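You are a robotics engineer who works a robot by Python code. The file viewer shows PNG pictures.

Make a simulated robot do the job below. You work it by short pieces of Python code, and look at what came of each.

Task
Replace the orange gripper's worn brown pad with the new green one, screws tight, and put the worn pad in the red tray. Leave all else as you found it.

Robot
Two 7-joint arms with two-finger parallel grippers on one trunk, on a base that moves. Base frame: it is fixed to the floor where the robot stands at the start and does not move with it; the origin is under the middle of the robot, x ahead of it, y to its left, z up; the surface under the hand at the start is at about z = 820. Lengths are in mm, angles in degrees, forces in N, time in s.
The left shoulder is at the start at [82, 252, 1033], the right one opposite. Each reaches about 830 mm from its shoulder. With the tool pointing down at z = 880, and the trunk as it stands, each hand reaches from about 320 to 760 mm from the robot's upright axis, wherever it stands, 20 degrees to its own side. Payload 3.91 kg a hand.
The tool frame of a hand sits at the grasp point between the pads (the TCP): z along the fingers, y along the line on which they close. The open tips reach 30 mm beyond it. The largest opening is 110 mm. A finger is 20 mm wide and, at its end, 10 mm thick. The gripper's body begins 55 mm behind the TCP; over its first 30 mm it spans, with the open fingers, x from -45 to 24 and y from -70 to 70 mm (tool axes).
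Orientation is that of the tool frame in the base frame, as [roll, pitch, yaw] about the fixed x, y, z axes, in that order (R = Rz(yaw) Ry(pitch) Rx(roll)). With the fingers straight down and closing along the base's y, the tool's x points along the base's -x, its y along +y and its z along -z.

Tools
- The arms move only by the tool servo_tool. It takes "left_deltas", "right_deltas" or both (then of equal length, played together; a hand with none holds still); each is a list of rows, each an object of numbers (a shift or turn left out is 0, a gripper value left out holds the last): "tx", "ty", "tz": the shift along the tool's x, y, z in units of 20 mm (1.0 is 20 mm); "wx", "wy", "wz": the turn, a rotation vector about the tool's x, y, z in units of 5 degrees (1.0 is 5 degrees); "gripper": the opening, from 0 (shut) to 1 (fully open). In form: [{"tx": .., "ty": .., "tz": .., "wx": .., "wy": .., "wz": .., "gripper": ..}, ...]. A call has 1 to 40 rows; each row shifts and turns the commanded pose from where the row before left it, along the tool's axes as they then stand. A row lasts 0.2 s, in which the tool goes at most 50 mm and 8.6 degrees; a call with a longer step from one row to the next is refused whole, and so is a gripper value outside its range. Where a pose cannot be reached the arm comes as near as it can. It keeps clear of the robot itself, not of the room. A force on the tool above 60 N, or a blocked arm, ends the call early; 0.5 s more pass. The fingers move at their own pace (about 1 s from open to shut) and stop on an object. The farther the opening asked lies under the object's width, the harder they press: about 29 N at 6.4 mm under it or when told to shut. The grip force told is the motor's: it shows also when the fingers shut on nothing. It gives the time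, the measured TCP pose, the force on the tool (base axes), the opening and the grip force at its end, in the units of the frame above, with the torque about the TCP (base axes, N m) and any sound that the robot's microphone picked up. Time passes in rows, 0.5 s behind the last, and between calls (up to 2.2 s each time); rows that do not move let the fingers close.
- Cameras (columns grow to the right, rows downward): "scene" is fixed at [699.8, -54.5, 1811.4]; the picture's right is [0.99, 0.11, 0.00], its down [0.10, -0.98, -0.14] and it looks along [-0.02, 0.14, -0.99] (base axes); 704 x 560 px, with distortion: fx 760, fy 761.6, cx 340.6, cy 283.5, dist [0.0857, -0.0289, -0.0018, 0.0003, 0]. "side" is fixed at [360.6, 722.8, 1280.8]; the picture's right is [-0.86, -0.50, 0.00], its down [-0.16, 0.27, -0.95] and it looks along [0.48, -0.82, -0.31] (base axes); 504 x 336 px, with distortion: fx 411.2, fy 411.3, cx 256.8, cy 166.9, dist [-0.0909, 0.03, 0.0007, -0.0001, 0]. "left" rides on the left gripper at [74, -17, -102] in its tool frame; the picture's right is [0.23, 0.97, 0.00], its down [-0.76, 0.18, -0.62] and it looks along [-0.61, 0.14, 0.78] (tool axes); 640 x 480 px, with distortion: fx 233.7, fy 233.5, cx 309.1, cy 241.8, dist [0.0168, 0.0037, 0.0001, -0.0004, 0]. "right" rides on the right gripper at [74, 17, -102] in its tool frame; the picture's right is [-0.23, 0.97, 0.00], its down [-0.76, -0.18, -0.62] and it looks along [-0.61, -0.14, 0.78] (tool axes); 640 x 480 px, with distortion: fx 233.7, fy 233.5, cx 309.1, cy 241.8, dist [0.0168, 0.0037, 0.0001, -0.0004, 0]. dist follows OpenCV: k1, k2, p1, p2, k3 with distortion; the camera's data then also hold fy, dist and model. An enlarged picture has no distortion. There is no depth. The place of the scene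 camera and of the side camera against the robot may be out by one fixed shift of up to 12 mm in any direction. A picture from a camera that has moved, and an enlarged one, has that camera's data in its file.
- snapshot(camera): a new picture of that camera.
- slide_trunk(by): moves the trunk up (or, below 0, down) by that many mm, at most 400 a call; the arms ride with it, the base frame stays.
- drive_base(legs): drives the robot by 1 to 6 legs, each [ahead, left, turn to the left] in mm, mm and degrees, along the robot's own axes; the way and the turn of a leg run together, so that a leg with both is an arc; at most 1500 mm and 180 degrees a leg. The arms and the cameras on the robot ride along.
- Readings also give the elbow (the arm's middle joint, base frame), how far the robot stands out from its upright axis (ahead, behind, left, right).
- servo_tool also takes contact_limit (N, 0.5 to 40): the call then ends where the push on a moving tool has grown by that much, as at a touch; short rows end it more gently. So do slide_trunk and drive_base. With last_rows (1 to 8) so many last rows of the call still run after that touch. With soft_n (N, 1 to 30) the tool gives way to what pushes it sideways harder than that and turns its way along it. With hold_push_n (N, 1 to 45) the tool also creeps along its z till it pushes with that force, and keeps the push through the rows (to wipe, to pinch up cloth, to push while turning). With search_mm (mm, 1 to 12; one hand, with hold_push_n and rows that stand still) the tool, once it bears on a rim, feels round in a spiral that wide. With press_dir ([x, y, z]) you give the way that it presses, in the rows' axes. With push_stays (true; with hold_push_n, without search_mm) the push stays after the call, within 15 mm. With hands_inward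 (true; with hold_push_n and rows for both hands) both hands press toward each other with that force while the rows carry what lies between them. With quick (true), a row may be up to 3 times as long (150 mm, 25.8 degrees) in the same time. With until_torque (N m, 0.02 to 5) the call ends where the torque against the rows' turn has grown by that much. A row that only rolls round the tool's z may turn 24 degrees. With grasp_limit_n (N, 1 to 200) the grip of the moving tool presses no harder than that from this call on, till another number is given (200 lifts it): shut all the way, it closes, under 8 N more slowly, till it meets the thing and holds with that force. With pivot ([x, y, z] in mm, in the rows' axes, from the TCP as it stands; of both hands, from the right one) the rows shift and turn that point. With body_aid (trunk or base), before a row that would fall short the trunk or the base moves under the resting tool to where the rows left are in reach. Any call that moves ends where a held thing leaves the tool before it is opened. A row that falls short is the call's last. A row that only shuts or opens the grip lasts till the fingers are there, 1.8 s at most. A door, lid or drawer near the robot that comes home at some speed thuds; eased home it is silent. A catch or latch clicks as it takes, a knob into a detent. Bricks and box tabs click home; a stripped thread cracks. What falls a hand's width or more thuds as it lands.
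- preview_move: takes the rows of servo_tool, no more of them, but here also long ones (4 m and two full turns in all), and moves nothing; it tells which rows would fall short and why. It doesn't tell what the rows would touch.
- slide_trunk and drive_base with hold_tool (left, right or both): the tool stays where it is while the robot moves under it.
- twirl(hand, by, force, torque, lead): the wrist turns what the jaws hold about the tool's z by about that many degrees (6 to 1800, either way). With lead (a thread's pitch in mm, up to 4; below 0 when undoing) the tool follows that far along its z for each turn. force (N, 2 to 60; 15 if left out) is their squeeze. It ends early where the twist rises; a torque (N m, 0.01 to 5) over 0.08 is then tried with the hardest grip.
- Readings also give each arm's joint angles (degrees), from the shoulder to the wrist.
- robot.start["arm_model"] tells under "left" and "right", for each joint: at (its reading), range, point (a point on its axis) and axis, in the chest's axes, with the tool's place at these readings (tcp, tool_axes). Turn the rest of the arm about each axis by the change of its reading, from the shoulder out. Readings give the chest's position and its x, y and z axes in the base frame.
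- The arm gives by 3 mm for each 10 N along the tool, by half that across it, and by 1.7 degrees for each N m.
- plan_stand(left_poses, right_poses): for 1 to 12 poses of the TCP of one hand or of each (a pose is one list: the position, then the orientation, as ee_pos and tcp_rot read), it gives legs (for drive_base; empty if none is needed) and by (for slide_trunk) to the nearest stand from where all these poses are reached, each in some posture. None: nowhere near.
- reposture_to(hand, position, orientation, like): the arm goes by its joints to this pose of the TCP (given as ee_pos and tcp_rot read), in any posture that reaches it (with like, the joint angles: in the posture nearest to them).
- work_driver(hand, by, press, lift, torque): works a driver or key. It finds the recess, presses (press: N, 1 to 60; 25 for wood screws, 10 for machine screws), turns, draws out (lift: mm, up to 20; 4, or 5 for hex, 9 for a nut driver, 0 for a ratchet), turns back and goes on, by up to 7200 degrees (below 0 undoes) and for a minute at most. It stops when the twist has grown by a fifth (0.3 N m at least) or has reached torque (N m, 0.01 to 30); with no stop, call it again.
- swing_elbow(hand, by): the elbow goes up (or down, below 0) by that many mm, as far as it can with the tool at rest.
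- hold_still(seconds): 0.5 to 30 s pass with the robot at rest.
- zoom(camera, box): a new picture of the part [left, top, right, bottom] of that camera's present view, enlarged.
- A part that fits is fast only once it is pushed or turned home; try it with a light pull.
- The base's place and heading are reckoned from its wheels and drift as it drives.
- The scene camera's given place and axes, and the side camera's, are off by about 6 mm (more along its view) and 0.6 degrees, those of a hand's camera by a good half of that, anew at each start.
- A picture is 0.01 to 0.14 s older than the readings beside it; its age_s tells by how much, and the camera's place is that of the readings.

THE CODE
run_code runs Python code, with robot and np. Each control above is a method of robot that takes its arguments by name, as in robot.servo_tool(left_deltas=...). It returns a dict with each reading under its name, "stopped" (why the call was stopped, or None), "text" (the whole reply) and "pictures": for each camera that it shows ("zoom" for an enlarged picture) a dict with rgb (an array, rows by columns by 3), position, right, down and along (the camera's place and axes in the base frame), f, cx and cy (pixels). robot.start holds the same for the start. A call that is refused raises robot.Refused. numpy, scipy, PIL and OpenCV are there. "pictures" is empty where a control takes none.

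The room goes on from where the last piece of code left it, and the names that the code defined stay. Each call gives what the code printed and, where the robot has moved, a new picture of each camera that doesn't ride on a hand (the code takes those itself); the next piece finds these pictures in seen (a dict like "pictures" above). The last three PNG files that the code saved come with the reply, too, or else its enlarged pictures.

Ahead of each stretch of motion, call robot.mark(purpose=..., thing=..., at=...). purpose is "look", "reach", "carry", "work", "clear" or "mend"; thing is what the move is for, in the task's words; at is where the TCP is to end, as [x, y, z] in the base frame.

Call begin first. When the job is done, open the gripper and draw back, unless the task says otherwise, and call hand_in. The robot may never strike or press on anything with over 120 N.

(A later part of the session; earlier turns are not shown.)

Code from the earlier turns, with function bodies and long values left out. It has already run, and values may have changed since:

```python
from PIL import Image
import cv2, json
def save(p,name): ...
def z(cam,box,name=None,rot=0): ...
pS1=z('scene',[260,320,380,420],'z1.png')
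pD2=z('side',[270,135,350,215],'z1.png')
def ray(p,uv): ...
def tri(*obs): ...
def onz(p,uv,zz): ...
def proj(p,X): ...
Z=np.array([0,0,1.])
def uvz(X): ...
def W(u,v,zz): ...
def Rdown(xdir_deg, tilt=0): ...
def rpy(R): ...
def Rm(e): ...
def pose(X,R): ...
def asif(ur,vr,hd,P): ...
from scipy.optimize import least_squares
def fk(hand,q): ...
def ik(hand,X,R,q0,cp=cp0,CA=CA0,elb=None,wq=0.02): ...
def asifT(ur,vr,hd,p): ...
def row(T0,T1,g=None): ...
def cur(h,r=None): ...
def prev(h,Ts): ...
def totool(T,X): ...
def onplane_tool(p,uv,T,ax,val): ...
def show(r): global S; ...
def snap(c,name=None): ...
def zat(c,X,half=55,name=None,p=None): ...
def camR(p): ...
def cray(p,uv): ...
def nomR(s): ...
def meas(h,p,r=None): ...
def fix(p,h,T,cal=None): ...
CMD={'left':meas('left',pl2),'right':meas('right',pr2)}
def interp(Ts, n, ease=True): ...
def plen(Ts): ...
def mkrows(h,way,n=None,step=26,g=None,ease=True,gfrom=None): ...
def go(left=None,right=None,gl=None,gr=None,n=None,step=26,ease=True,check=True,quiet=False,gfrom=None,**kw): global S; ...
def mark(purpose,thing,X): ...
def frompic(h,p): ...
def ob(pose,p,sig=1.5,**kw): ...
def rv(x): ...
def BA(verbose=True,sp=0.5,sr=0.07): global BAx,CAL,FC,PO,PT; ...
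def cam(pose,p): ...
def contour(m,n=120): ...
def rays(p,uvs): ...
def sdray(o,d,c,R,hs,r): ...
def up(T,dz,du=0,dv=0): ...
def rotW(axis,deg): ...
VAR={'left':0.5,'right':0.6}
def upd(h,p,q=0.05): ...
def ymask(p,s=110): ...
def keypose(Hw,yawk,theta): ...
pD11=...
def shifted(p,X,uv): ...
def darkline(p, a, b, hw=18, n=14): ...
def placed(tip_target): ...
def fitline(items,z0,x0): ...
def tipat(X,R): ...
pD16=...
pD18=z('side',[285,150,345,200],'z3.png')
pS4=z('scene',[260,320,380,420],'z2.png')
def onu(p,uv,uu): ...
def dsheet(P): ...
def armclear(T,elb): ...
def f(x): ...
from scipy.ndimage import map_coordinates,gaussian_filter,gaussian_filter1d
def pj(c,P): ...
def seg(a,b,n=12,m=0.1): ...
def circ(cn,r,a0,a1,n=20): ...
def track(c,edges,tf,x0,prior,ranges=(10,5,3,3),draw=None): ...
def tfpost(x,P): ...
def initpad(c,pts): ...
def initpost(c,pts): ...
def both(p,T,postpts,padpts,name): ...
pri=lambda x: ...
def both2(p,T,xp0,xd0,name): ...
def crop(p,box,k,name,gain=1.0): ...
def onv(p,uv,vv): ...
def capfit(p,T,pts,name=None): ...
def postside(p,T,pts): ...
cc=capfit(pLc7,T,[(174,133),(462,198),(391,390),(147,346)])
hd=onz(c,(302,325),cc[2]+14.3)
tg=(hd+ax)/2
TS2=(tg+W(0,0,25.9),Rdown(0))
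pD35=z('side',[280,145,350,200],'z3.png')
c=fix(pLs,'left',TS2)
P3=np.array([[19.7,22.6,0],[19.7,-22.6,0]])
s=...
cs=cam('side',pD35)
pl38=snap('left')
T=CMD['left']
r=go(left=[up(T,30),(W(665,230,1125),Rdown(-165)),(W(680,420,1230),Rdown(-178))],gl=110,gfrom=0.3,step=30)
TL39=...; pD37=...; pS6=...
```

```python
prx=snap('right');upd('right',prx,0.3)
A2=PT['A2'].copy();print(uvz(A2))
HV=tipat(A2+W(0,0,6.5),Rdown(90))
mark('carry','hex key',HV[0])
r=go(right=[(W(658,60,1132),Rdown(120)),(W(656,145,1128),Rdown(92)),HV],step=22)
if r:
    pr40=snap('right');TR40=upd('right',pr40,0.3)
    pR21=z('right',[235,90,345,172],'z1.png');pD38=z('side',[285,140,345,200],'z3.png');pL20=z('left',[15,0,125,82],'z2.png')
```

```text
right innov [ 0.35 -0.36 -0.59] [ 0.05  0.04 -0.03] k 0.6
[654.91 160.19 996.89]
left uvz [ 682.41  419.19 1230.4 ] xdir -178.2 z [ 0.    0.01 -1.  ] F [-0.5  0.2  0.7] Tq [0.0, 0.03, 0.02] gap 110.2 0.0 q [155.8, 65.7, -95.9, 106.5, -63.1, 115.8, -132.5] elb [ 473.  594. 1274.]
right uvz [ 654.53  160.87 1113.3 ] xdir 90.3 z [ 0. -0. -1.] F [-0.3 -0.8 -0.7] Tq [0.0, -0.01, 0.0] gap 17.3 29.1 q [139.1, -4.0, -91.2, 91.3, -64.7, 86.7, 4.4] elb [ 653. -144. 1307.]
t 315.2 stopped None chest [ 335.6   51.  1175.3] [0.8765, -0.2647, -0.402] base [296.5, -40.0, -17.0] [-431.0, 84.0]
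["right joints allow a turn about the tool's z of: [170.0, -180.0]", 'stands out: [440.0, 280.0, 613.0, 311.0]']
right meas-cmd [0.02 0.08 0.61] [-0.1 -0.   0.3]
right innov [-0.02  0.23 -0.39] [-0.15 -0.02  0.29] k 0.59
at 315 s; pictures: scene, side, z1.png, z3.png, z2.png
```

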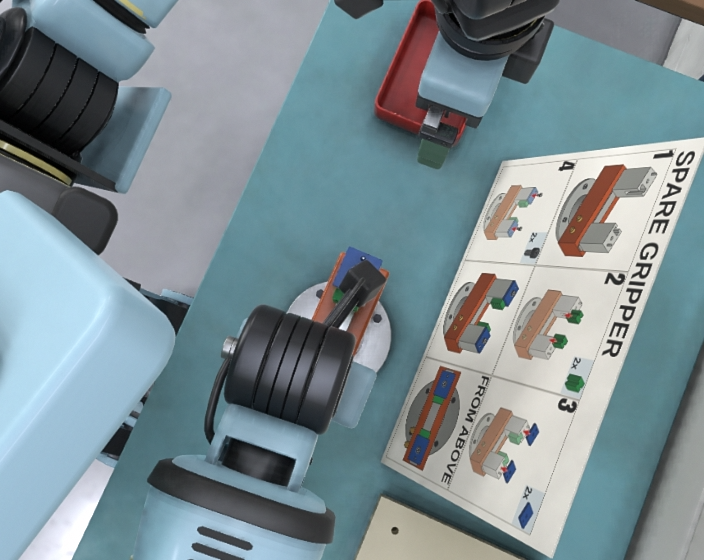

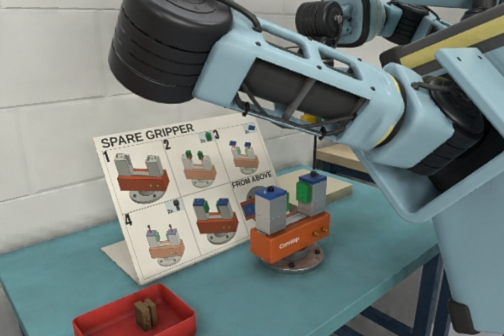

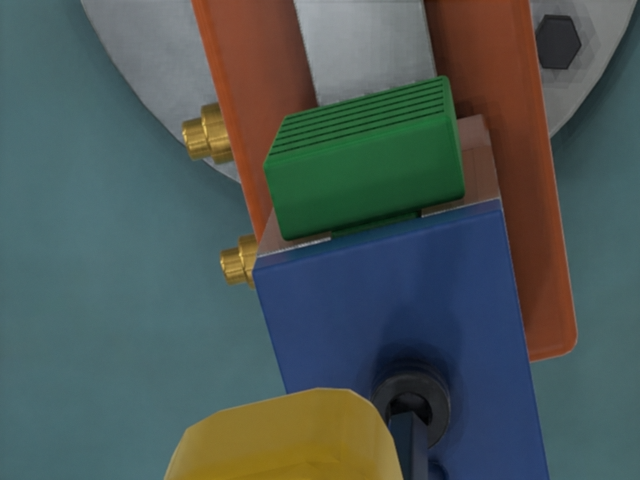

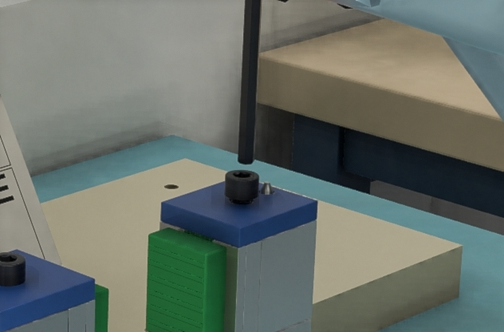

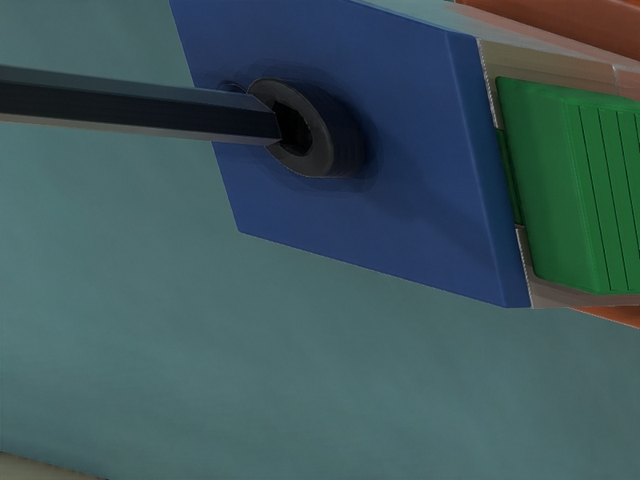

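```python
cR=shifted(fix(pR21,'right',TR40),A2,(411,411));cD=shifted(cam('side',pD38),A2,(241.5,175));cL=shifted(fix(pL20,'left',TL39),A2,(289,128))
X,e=tri((cR,(407,427)),(cD,(246,161)),(cL,(263,120)));d=uvz(X-A2);print(d,e)
T=CMD['right']
mark('work','screw',T[0]+W(-d[0],-d[1],-12))
if np.hypot(d[0],d[1])>0.7 and np.hypot(d[0],d[1])<4:
    r=go(right=[up(T,0,-d[0],-d[1])],n=1,ease=False,quiet=True)
r=robot.work_driver(hand='right',by=1080,press=10,lift=5);show(r)
pr41=snap('right');pD39=z('side',[285,140,345,200],'z3.png');pL21=z('left',[15,0,125,82],'z2.png');pR22=z('right',[235,90,345,172],'z1.png')
```

```text
[-0.85 -0.47  5.5 ] [0.2, 0.59, 0.43]
right meas-cmd [-0.94 -0.77  1.04] [0.09 0.01 0.13]
left uvz [ 682.89  419.33 1230.5 ] xdir -178.2 z [ 0.    0.01 -1.  ] F [ 0.1  0.6 -0.4] Tq [-0.01, 0.0, -0.01] gap 110.2 0.1 q [156.9, 65.7, -97.2, 106.4, -62.9, 115.4, -132.8] elb [ 471.  594. 1276.]
right uvz [ 655.39  162.5  1100.3 ] xdir 49.0 z [ 0.01  0.01 -1.  ] F [ 0.1  0.4 -0.1] Tq [0.02, -0.05, 0.02] gap 17.4 29.0 q [134.8, -3.7, -88.8, 92.7, -69.4, 88.5, 47.6] elb [ 661. -150. 1287.]
t 370.2 stopped the twist has grown chest [ 335.8   51.  1175.1] [0.8764, -0.2647, -0.4024] base [296.5, -40.0, -17.0] [-428.0, 86.0]
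['stands out: [445.0, 280.0, 613.0, 310.0]', 'turned: 683.0', 'stopped: the twist has grown']
at 370 s; pictures: scene, side, z3.png, z2.png, z1.png
```

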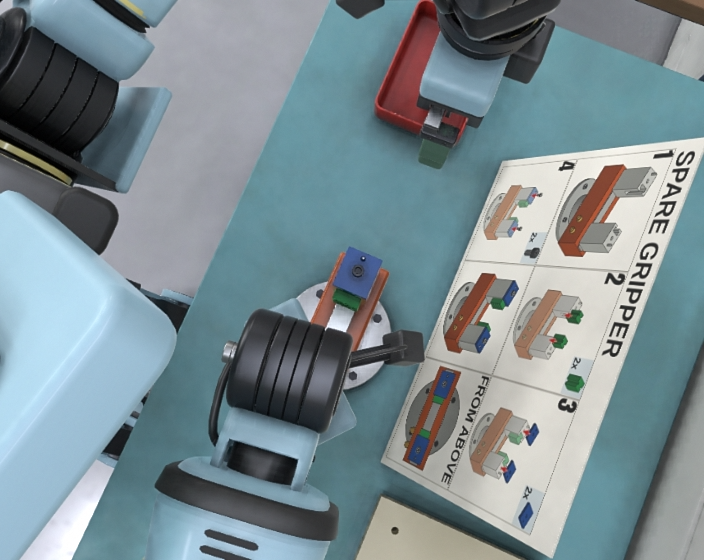

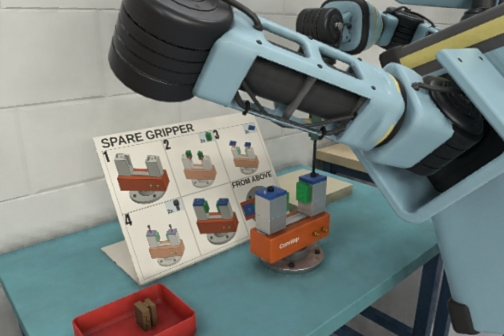

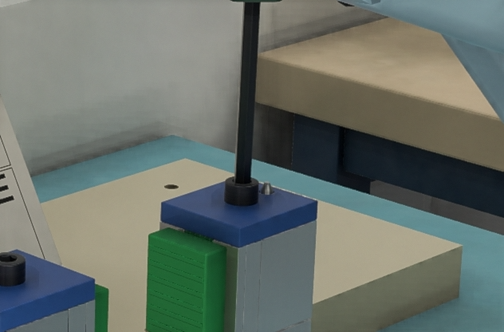

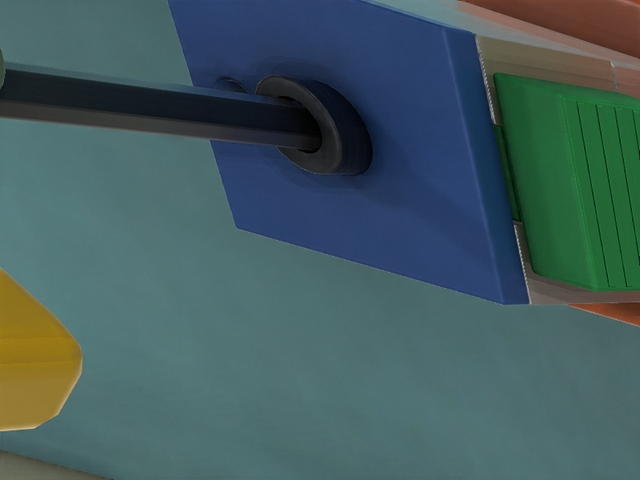

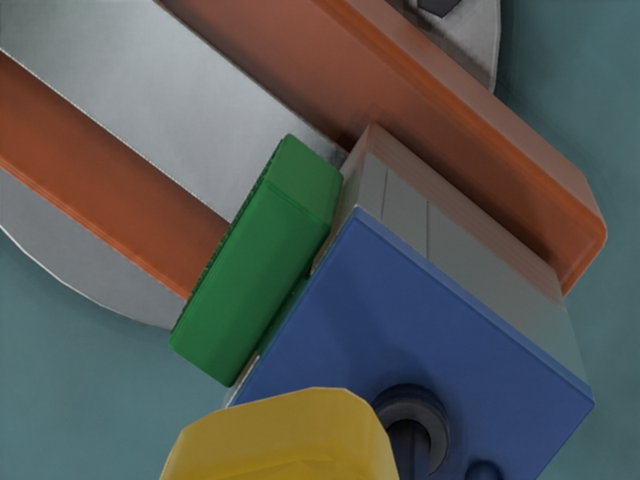

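```python
CMD['right']=meas('right',pr41);VAR['right']=0.35;T0_=CMD['right']
mark('work','screw',T0_[0])
r=robot.servo_tool(right_deltas=[dict(wz=0.4)]*14+[{},{}],hold_push_n=8,until_torque=0.7);show(r)
pr42=snap('right');pR23=z('right',[235,90,345,172],'z1.png');pL22=z('left',[15,0,125,82],'z2.png')
```

```text
left uvz [ 682.57  419.34 1230.7 ] xdir -178.2 z [ 0.    0.01 -1.  ] F [ 0.4 -0.3  0.3] Tq [-0.03, 0.02, 0.01] gap 110.2 0.1 q [156.9, 65.7, -97.2, 106.4, -62.9, 115.4, -132.8] elb [ 471.  594. 1276.]
right uvz [ 656.    161.53 1100.1 ] xdir 30.0 z [ 0.01  0.   -1.  ] F [ 0.7  0.4 -0.7] Tq [-0.03, -0.03, 0.08] gap 17.4 28.3 q [136.4, -3.8, -90.5, 92.3, -67.8, 87.0, 65.8] elb [ 654. -147. 1292.]
t 374.5 stopped stopped in row 11 (right hand): the torque grew by the amount asked; the commanded pose is now the measured one chest [ 335.5   50.9 1175.1] [0.8765, -0.2647, -0.4022] base [296.4, -40.0, -17.0] [-428.0, 86.0]
["right joints allow a turn about the tool's z of: [120.0, -240.0]", 'stands out: [456.0, 280.0, 613.0, 311.0]', 'stopped in row 11 (right hand): the torque grew by the amount asked; the commanded pose is now the measured one']
at 375 s; pictures: scene, side, z1.png, z2.png
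```

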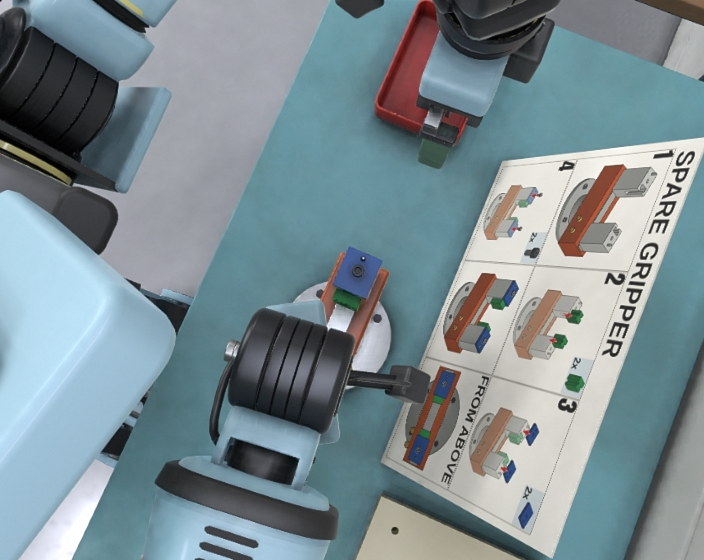

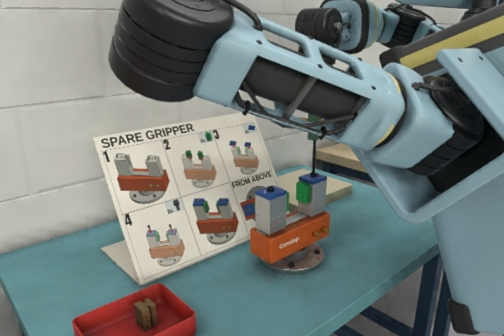

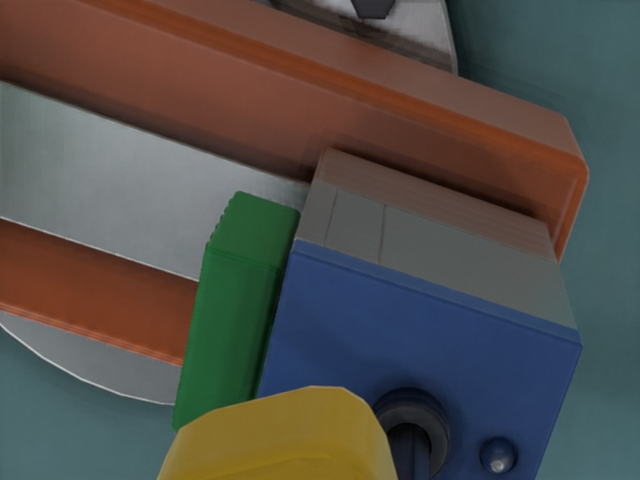

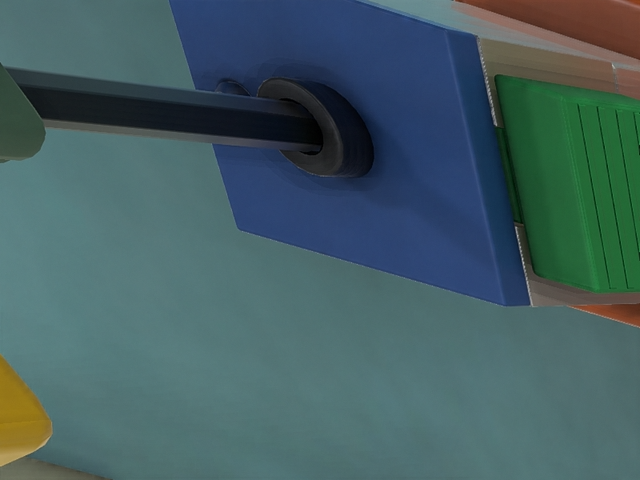

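```python
def hexphase(p,cn):
    g=gaussian_filter(cv2.cvtColor(p['rgb'],cv2.COLOR_RGB2GRAY).astype(np.float32),0.7);best=[]
    for dx in np.arange(-2,2.1,0.5):
      for dy in np.arange(-2,2.1,0.5):
        for ph in np.arange(0,60,1.):
          for af in (16.5,17.5,18.5):
            a=np.radians(ph+60*np.arange(6))[:,None];t=np.linspace(-8,8,7)[None,:]
            def val(rr): return map_coordinates(g,[cn[1]+dy-(rr*np.sin(a)+t*np.cos(a)),cn[0]+dx+rr*np.cos(a)-t*np.sin(a)],order=1).mean()
            best.append((val(af+1.2)-val(af-1.2),ph,af,dx,dy))
    return max(best)
for n,p in (('found',pS1),('undone',pS4),('hand-started',pS6)): print(n,np.round(hexphase(p,(304,324)),1))
ims=[Image.fromarray(p['rgb']).crop((260,280,350,370)).resize((360,360),Image.BICUBIC) for p in (pS1,pS4,pS6)]
o=Image.new('RGB',(1080,360));[o.paste(im,(360*i,0)) for i,im in enumerate(ims)];o.save('z1.png')
pD40=z('side',[255,165,335,205],'z2.png');pD41=z('side',[250,170,295,205],'z3.png')
```

```text
found [29.1  6.  18.5  0.   0.5]
undone [27.6 33.  18.5  0.   0. ]
hand-started [27.8 27.  18.5  0.   0. ]
at 375 s; pictures: z1.png, z2.png, z3.png
```

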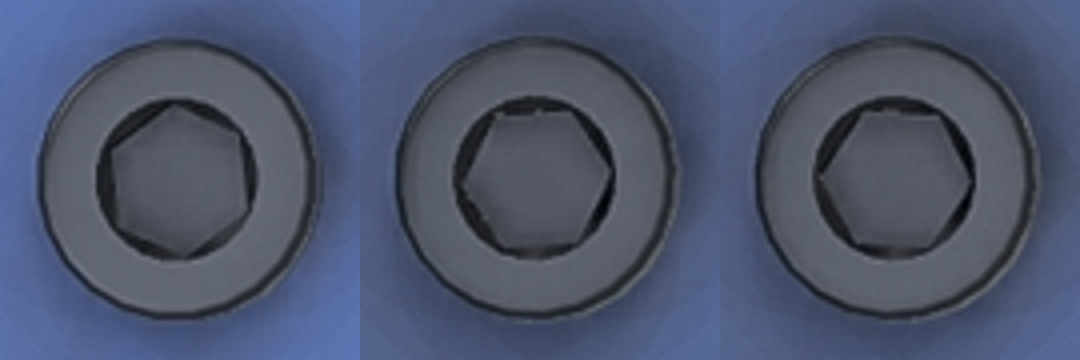

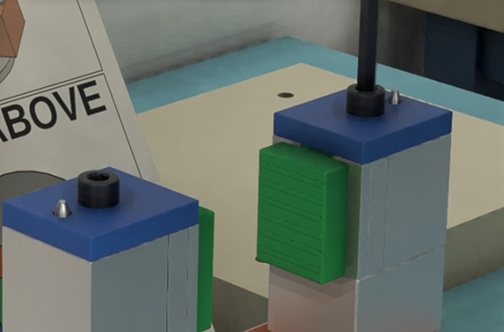

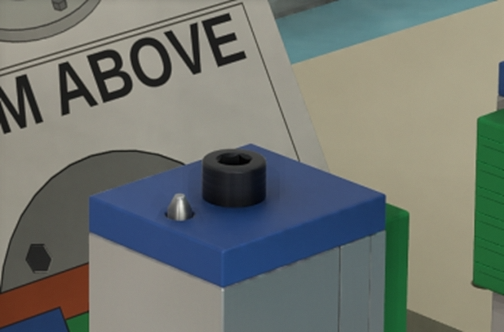

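```python
CMD['right']=meas('right',pr42);VAR['right']=0.35;T=CMD['right']
hole=PT['keyhole'];HH=tipat(hole+W(0,0,8),Rdown(90))
mark('carry','hex key',HH[0]-W(0,0,32))
Rb=T[1]@rv([0,0,-3])
way=[(T[0]-2*T[1][:,2],Rb),(T[0]-16*T[1][:,2],Rb),(W(668,148,1130),Rdown(40)),(W(760,50,1125),Rdown(62)),(W(870,-60,1070),Rdown(84)),(W(942,-126,1000),Rdown(90)),HH]
r=go(right=way,step=20)
if r and r['stopped'] is None:
    pr43=snap('right');TR43=upd('right',pr43,0.4)
    pR24=z('right',[255,115,365,197],'z1.png');pD42=z('side',[275,135,335,190],'z3.png');pS7=z('scene',[260,320,380,420],'z2.png')
    print(np.round(hexphase(pS7,(304,324)),1))
```

```text
left uvz [ 682.76  419.4  1230.5 ] xdir -178.2 z [ 0.    0.01 -1.  ] F [-0.9  0.   0.1] Tq [0.0, -0.03, 0.02] gap 110.2 0.1 q [156.9, 65.7, -97.3, 106.4, -62.9, 115.4, -132.8] elb [ 471.  594. 1276.]
right uvz [ 948.39 -133.54  967.5 ] xdir 89.7 z [-0.  0. -1.] F [ 0.   0.  -0.3] Tq [0.04, 0.0, -0.01] gap 17.4 29.3 q [114.0, 18.9, -93.1, 52.7, -88.0, 87.8, -55.6] elb [ 681. -280. 1166.]
t 380.3 stopped None chest [ 335.6   50.9 1175.2] [0.8765, -0.2647, -0.4021] base [296.5, -40.0, -17.0] [-428.0, 86.0]
["right joints allow a turn about the tool's z of: [230.0, -110.0]", 'stands out: [709.0, 280.0, 613.0, 400.0]']
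right meas-cmd [-1.69 -1.53  1.03] [ 0.   0.  -0.3]
right innov [-0.98 -0.78  0.34] [-0.02  0.01 -0.23] k 0.68
[28.8 46.  18.5  0.   0.5]
at 380 s; pictures: scene, side, z1.png, z3.png, z2.png
```

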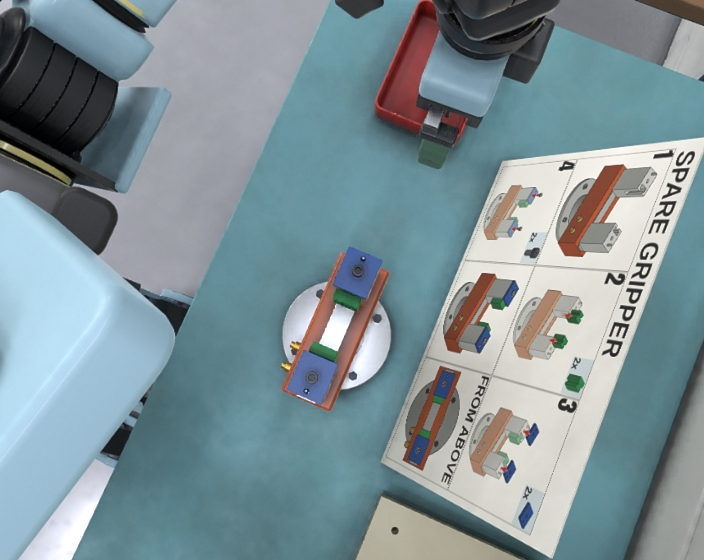

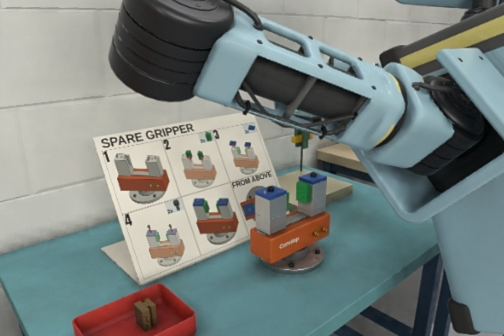

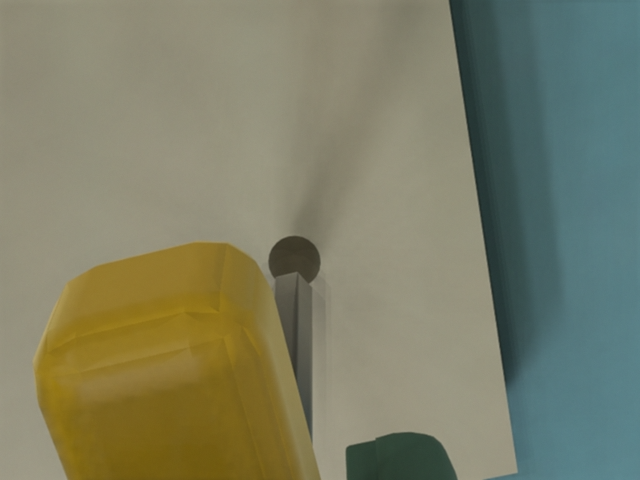

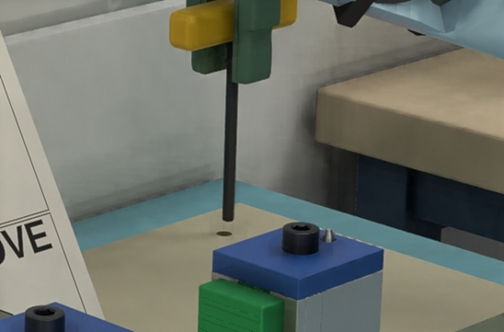

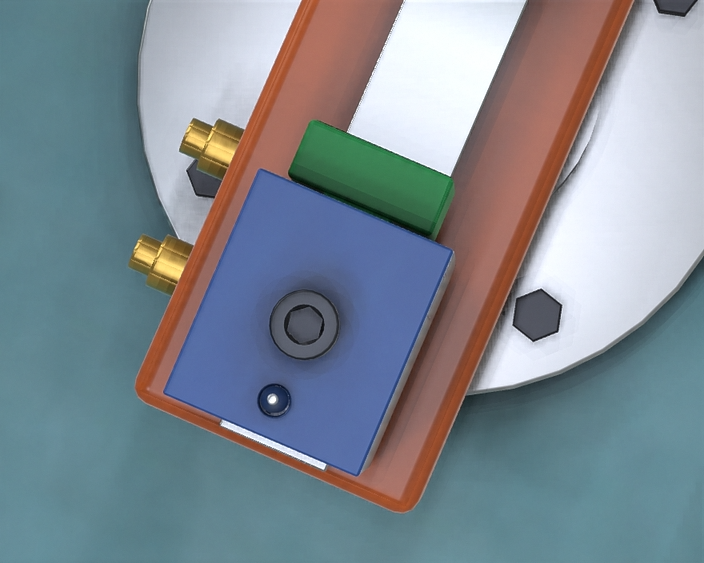

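```python
def shift(pa,pb,box):
    a=cv2.cvtColor(pa['rgb'],cv2.COLOR_RGB2GRAY).astype(np.float64);b=cv2.cvtColor(pb['rgb'],cv2.COLOR_RGB2GRAY).astype(np.float64)
    a=gaussian_filter(a,0.7);b=gaussian_filter(b,0.7);yy,xx=np.mgrid[box[1]:box[3],box[0]:box[2]];A_=a[yy,xx].ravel()
    def f(x): return x[2]*map_coordinates(b,[yy.ravel()+x[1],xx.ravel()+x[0]],order=3)+x[3]-A_
    return least_squares(f,[0,0,1,0],loss='soft_l1',f_scale=3).x[:2].round(2)
print('undone->hand-started head',shift(pD18,pD37,(216,133,262,146)),'ref',shift(pD18,pD37,(140,150,170,165)),shift(pD18,pD37,(140,165,200,200)))
print('found->now head',shift(pD11,pD42,(279,218,320,232)),'ref',shift(pD11,pD42,(210,240,260,270)),shift(pD11,pD42,(360,235,390,275)))
pD43=z('side',[285,140,345,200]);print('found->now head',shift(pD16,pD43,(220,172,258,184)),'ref',shift(pD16,pD43,(160,180,182,193)),shift(pD16,pD43,(158,190,215,222)))
pD44=z('side',[270,135,350,215]);print('found->now head',shift(pD2,pD44,(248,149,279,160)),'B',shift(pD2,pD44,(72,205,105,218)))
print('mm per px',865/pD18['f']/0.945,865/pD11['f']/0.945,865/pD16['f']/0.945,865/pD2['f']/0.945)
cR=shifted(fix(pR24,'right',TR43),hole,(294.5,261.5));cD=shifted(cam('side',pD42),hole,(223.5,233.5))
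X,e=tri((cR,(293,290)),(cD,(228,219)));dk=uvz(X-hole);print(dk,e)
pl44=snap('left');print(proj(fix(pl44,'left',TL39),hole))
pL23=z('left',[0,125,110,207],'z2.png')
```

```text
undone->hand-started head [0.05 0.15] ref [-0.01  0.  ] [ 0.32 -0.09]
found->now head [-0.11 -0.  ] ref [0.32 0.  ] [-0.21 -0.18]
found->now head [-0.18  0.02] ref [-0.02 -0.05] [0.06 0.01]
found->now head [-0.13  0.02] B [ 0.1  -0.06]
mm per px 0.33668441363295526 0.37058458111089687 0.4044825078850709 0.5400577705728452
[-0.76 -1.88  7.78] [0.31, 0.31]
[ 12.16 168.78]
at 380 s; pictures: z2.png
```

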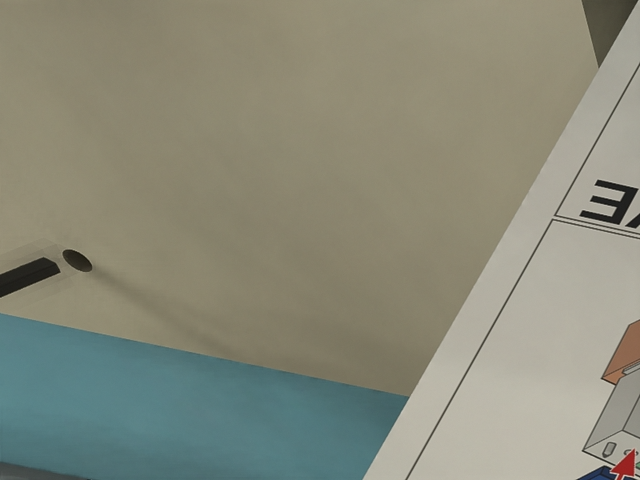

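```python
def shift2(pa,pb,box,x0):
    a=gaussian_filter(cv2.cvtColor(pa['rgb'],cv2.COLOR_RGB2GRAY).astype(np.float64),0.7);b=gaussian_filter(cv2.cvtColor(pb['rgb'],cv2.COLOR_RGB2GRAY).astype(np.float64),0.7)
    yy,xx=np.mgrid[box[1]:box[3],box[0]:box[2]];A_=a[yy,xx].ravel()
    return least_squares(lambda x:x[2]*map_coordinates(b,[yy.ravel()+x[1],xx.ravel()+x[0]],order=3)+x[3]-A_,[0,x0,1,0],loss='soft_l1',f_scale=3).x[:2]
pD45=z('side',[285,150,345,200])
for pa,pb,box in ((pD45,pD18,(222,140,258,149)),(pD45,pD37,(222,140,258,149)),(pD16,pD38,(224,173,257,181))):
    s_=shift2(pa,pb,box,-6.5);c=cam('side',pa);k=(proj(c,PT['A']+Z)-proj(c,PT['A']))[1];print(s_,'rise mm',s_[1]/k,'deg',s_[1]/k/1.25*360)
cL=shifted(fix(pL23,'left',TL39),hole,(77.5,261))
X,e=tri((cR,(293,290)),(cD,(228,219)),(cL,(51,265)));dk=uvz(X-hole);print(dk,e)
```

```text
[-0.08 -7.7 ] rise mm 2.603067141077582 deg 749.6833366303435
[-0.06 -7.62] rise mm 2.5745163217389444 deg 741.460700660816
[-0.   -6.27] rise mm 2.5467775660287826 deg 733.4719390162894
[-0.86 -1.83  7.51] [0.3, 0.47, 0.4]
at 380 s; pictures: 383_zoom.png
```

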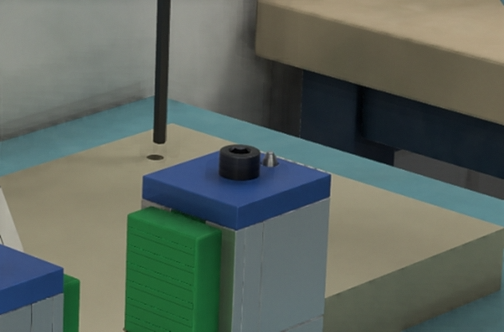

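```python
T=CMD['right']
mark('carry','hex key',T[0]+W(-dk[0],-dk[1],-32))
way=[up(T,-3.5,-dk[0],-dk[1]),up(T,-10,-dk[0],-dk[1]),up(T,-34,-dk[0],-dk[1])]
rows=[];Tp=T
for t in [up(T,-1.5,-dk[0]*0.6,-dk[1]*0.6),way[0],up(T,-6.5,-dk[0],-dk[1]),way[1]]+[up(T,-10-24*k/6,-dk[0],-dk[1]) for k in range(1,7)]:
    rows.append(row(Tp,t));Tp=t
r=robot.servo_tool(right_deltas=rows,contact_limit=3);show(r)
pr45=snap('right');print(uvz(meas('right',pr45)[0]-T[0]))
pD46=z('side',[275,135,335,190],'z3.png');pL24=z('left',[0,125,110,207],'z2.png')
```

```text
left uvz [ 682.67  419.37 1230.4 ] xdir -178.2 z [ 0.    0.01 -1.  ] F [ 0.3 -0.9 -0.2] Tq [0.02, -0.02, 0.01] gap 110.2 0.1 q [156.9, 65.7, -97.3, 106.4, -62.9, 115.4, -132.8] elb [ 471.  594. 1276.]
right uvz [ 950.03 -132.41  935.2 ] xdir 89.7 z [-0. -0. -1.] F [ 1.  -0.2  0.3] Tq [0.0, -0.03, -0.01] gap 17.4 29.0 q [111.2, 18.5, -93.7, 52.2, -89.2, 85.0, -55.7] elb [ 680. -279. 1152.]
t 383.1 stopped stopped in row 10 (right hand): the force on the tool changed by as much as was asked; the commanded pose now lies on the row's line, as far along as the tool got chest [ 335.4   51.  1175.2] [0.8765, -0.2647, -0.402] base [296.5, -40.0, -17.0] [-428.0, 86.0]
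["right joints allow a turn about the tool's z of: [220.0, -110.0]", 'stands out: [708.0, 280.0, 613.0, 398.0]', "stopped in row 10 (right hand): the force on the tool changed by as much as was asked; the commanded pose now lies on the row's line, as far along as the tool got"]
[  0.47   1.24 -32.2 ]
at 383 s; pictures: scene, side, z3.png, z2.png
```

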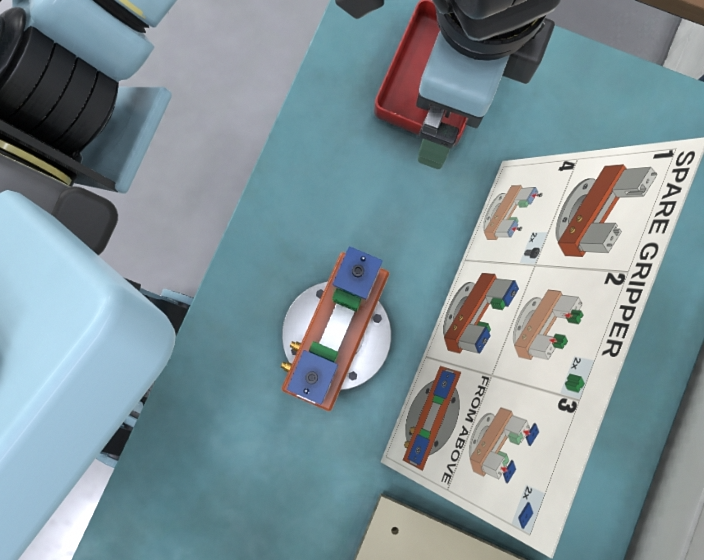

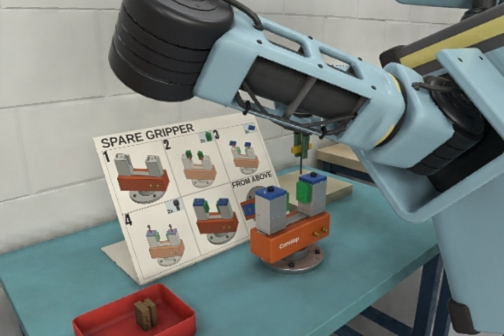

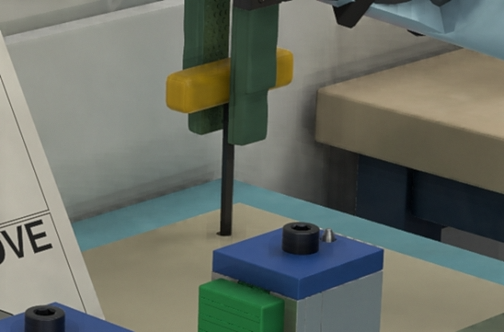

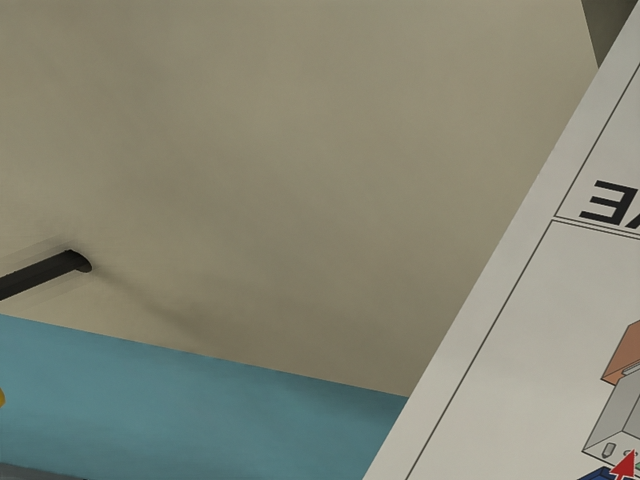

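```python
CMD['right']=meas('right',pr45);T=CMD['right']
mark('clear','hex key',W(760,-150,1150))
r=robot.servo_tool(right_deltas=[dict(gripper=62/110),{},{}])
r=go(right=[up(T,60),(W(880,-140,1080),Rdown(115)),(W(760,-150,1150),Rdown(170))],gr=110,gfrom=0.3,step=28)
snap('right','right.png');z('side',[235,130,365,275],'z2.png');z('scene',[250,0,560,430],'z3.png')
```

```text
left uvz [ 682.63  419.15 1230.6 ] xdir -178.2 z [ 0.    0.01 -1.  ] F [ 0.4  0.  -0.9] Tq [-0.04, -0.01, 0.01] gap 110.2 0.0 q [156.4, 65.8, -97.5, 106.6, -63.1, 115.0, -132.9] elb [ 474.  596. 1279.]
right uvz [ 760.38 -152.25 1151.1 ] xdir 170.1 z [ 0.    0.01 -1.  ] F [ 1.1 -0.1  0.2] Tq [0.02, -0.01, -0.01] gap 110.1 0.0 q [130.4, 42.7, -82.6, 103.3, -72.9, 104.9, -106.2] elb [ 606. -403. 1248.]
t 388.0 stopped None chest [ 334.1   50.7 1178.5] [0.8787, -0.2653, -0.3968] base [296.5, -40.0, -17.0] [-428.0, 86.0]
["right joints allow a turn about the tool's z of: [290.0, -60.0]", 'stands out: [513.0, 280.0, 613.0, 525.0]']
right meas-cmd [ 0.38 -2.25  1.1 ] [ 0.39 -0.07  0.1 ]
at 388 s; pictures: scene, side, right.png, z2.png, z3.png
```

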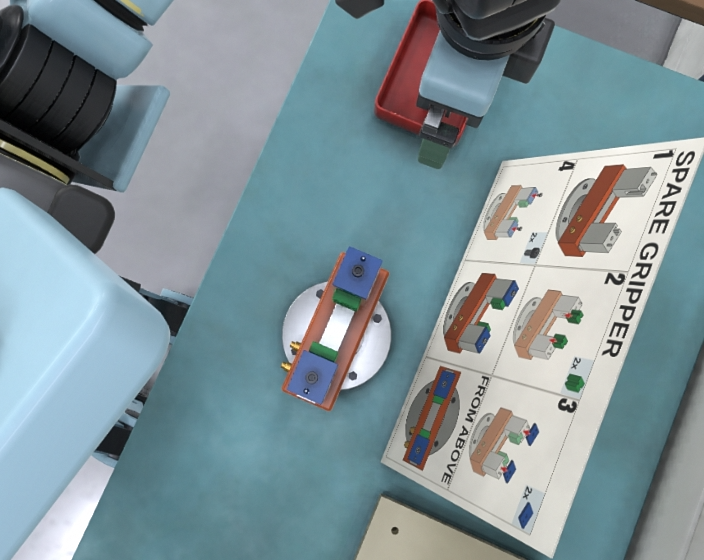

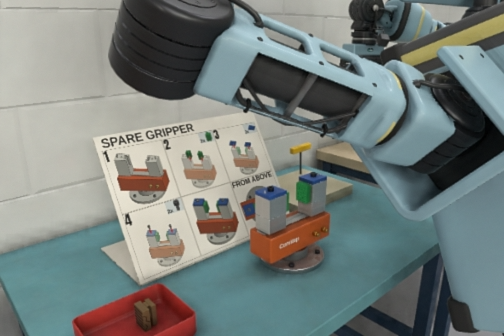

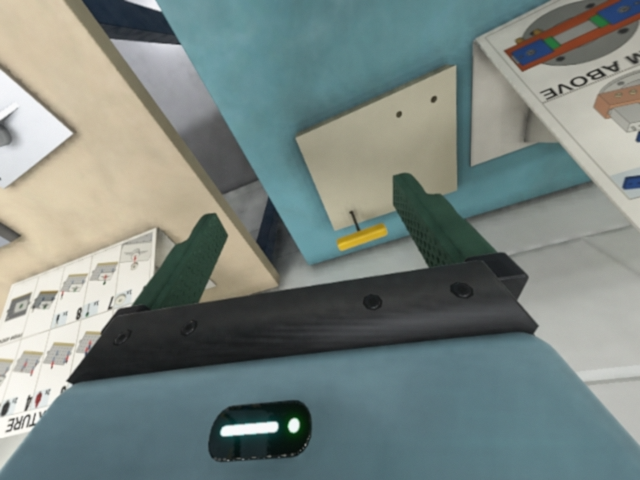

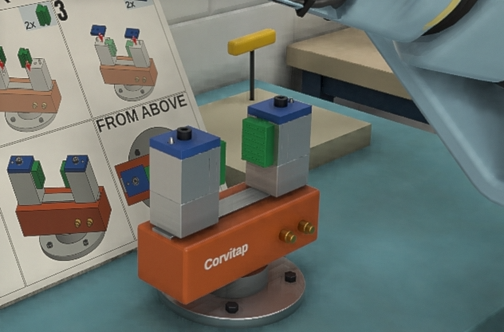

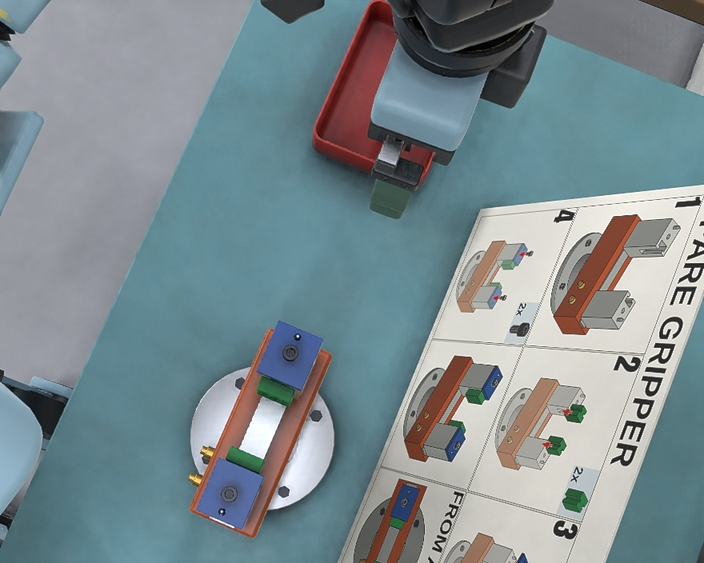

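Request:
hand_in()

```text
Handed in.
```

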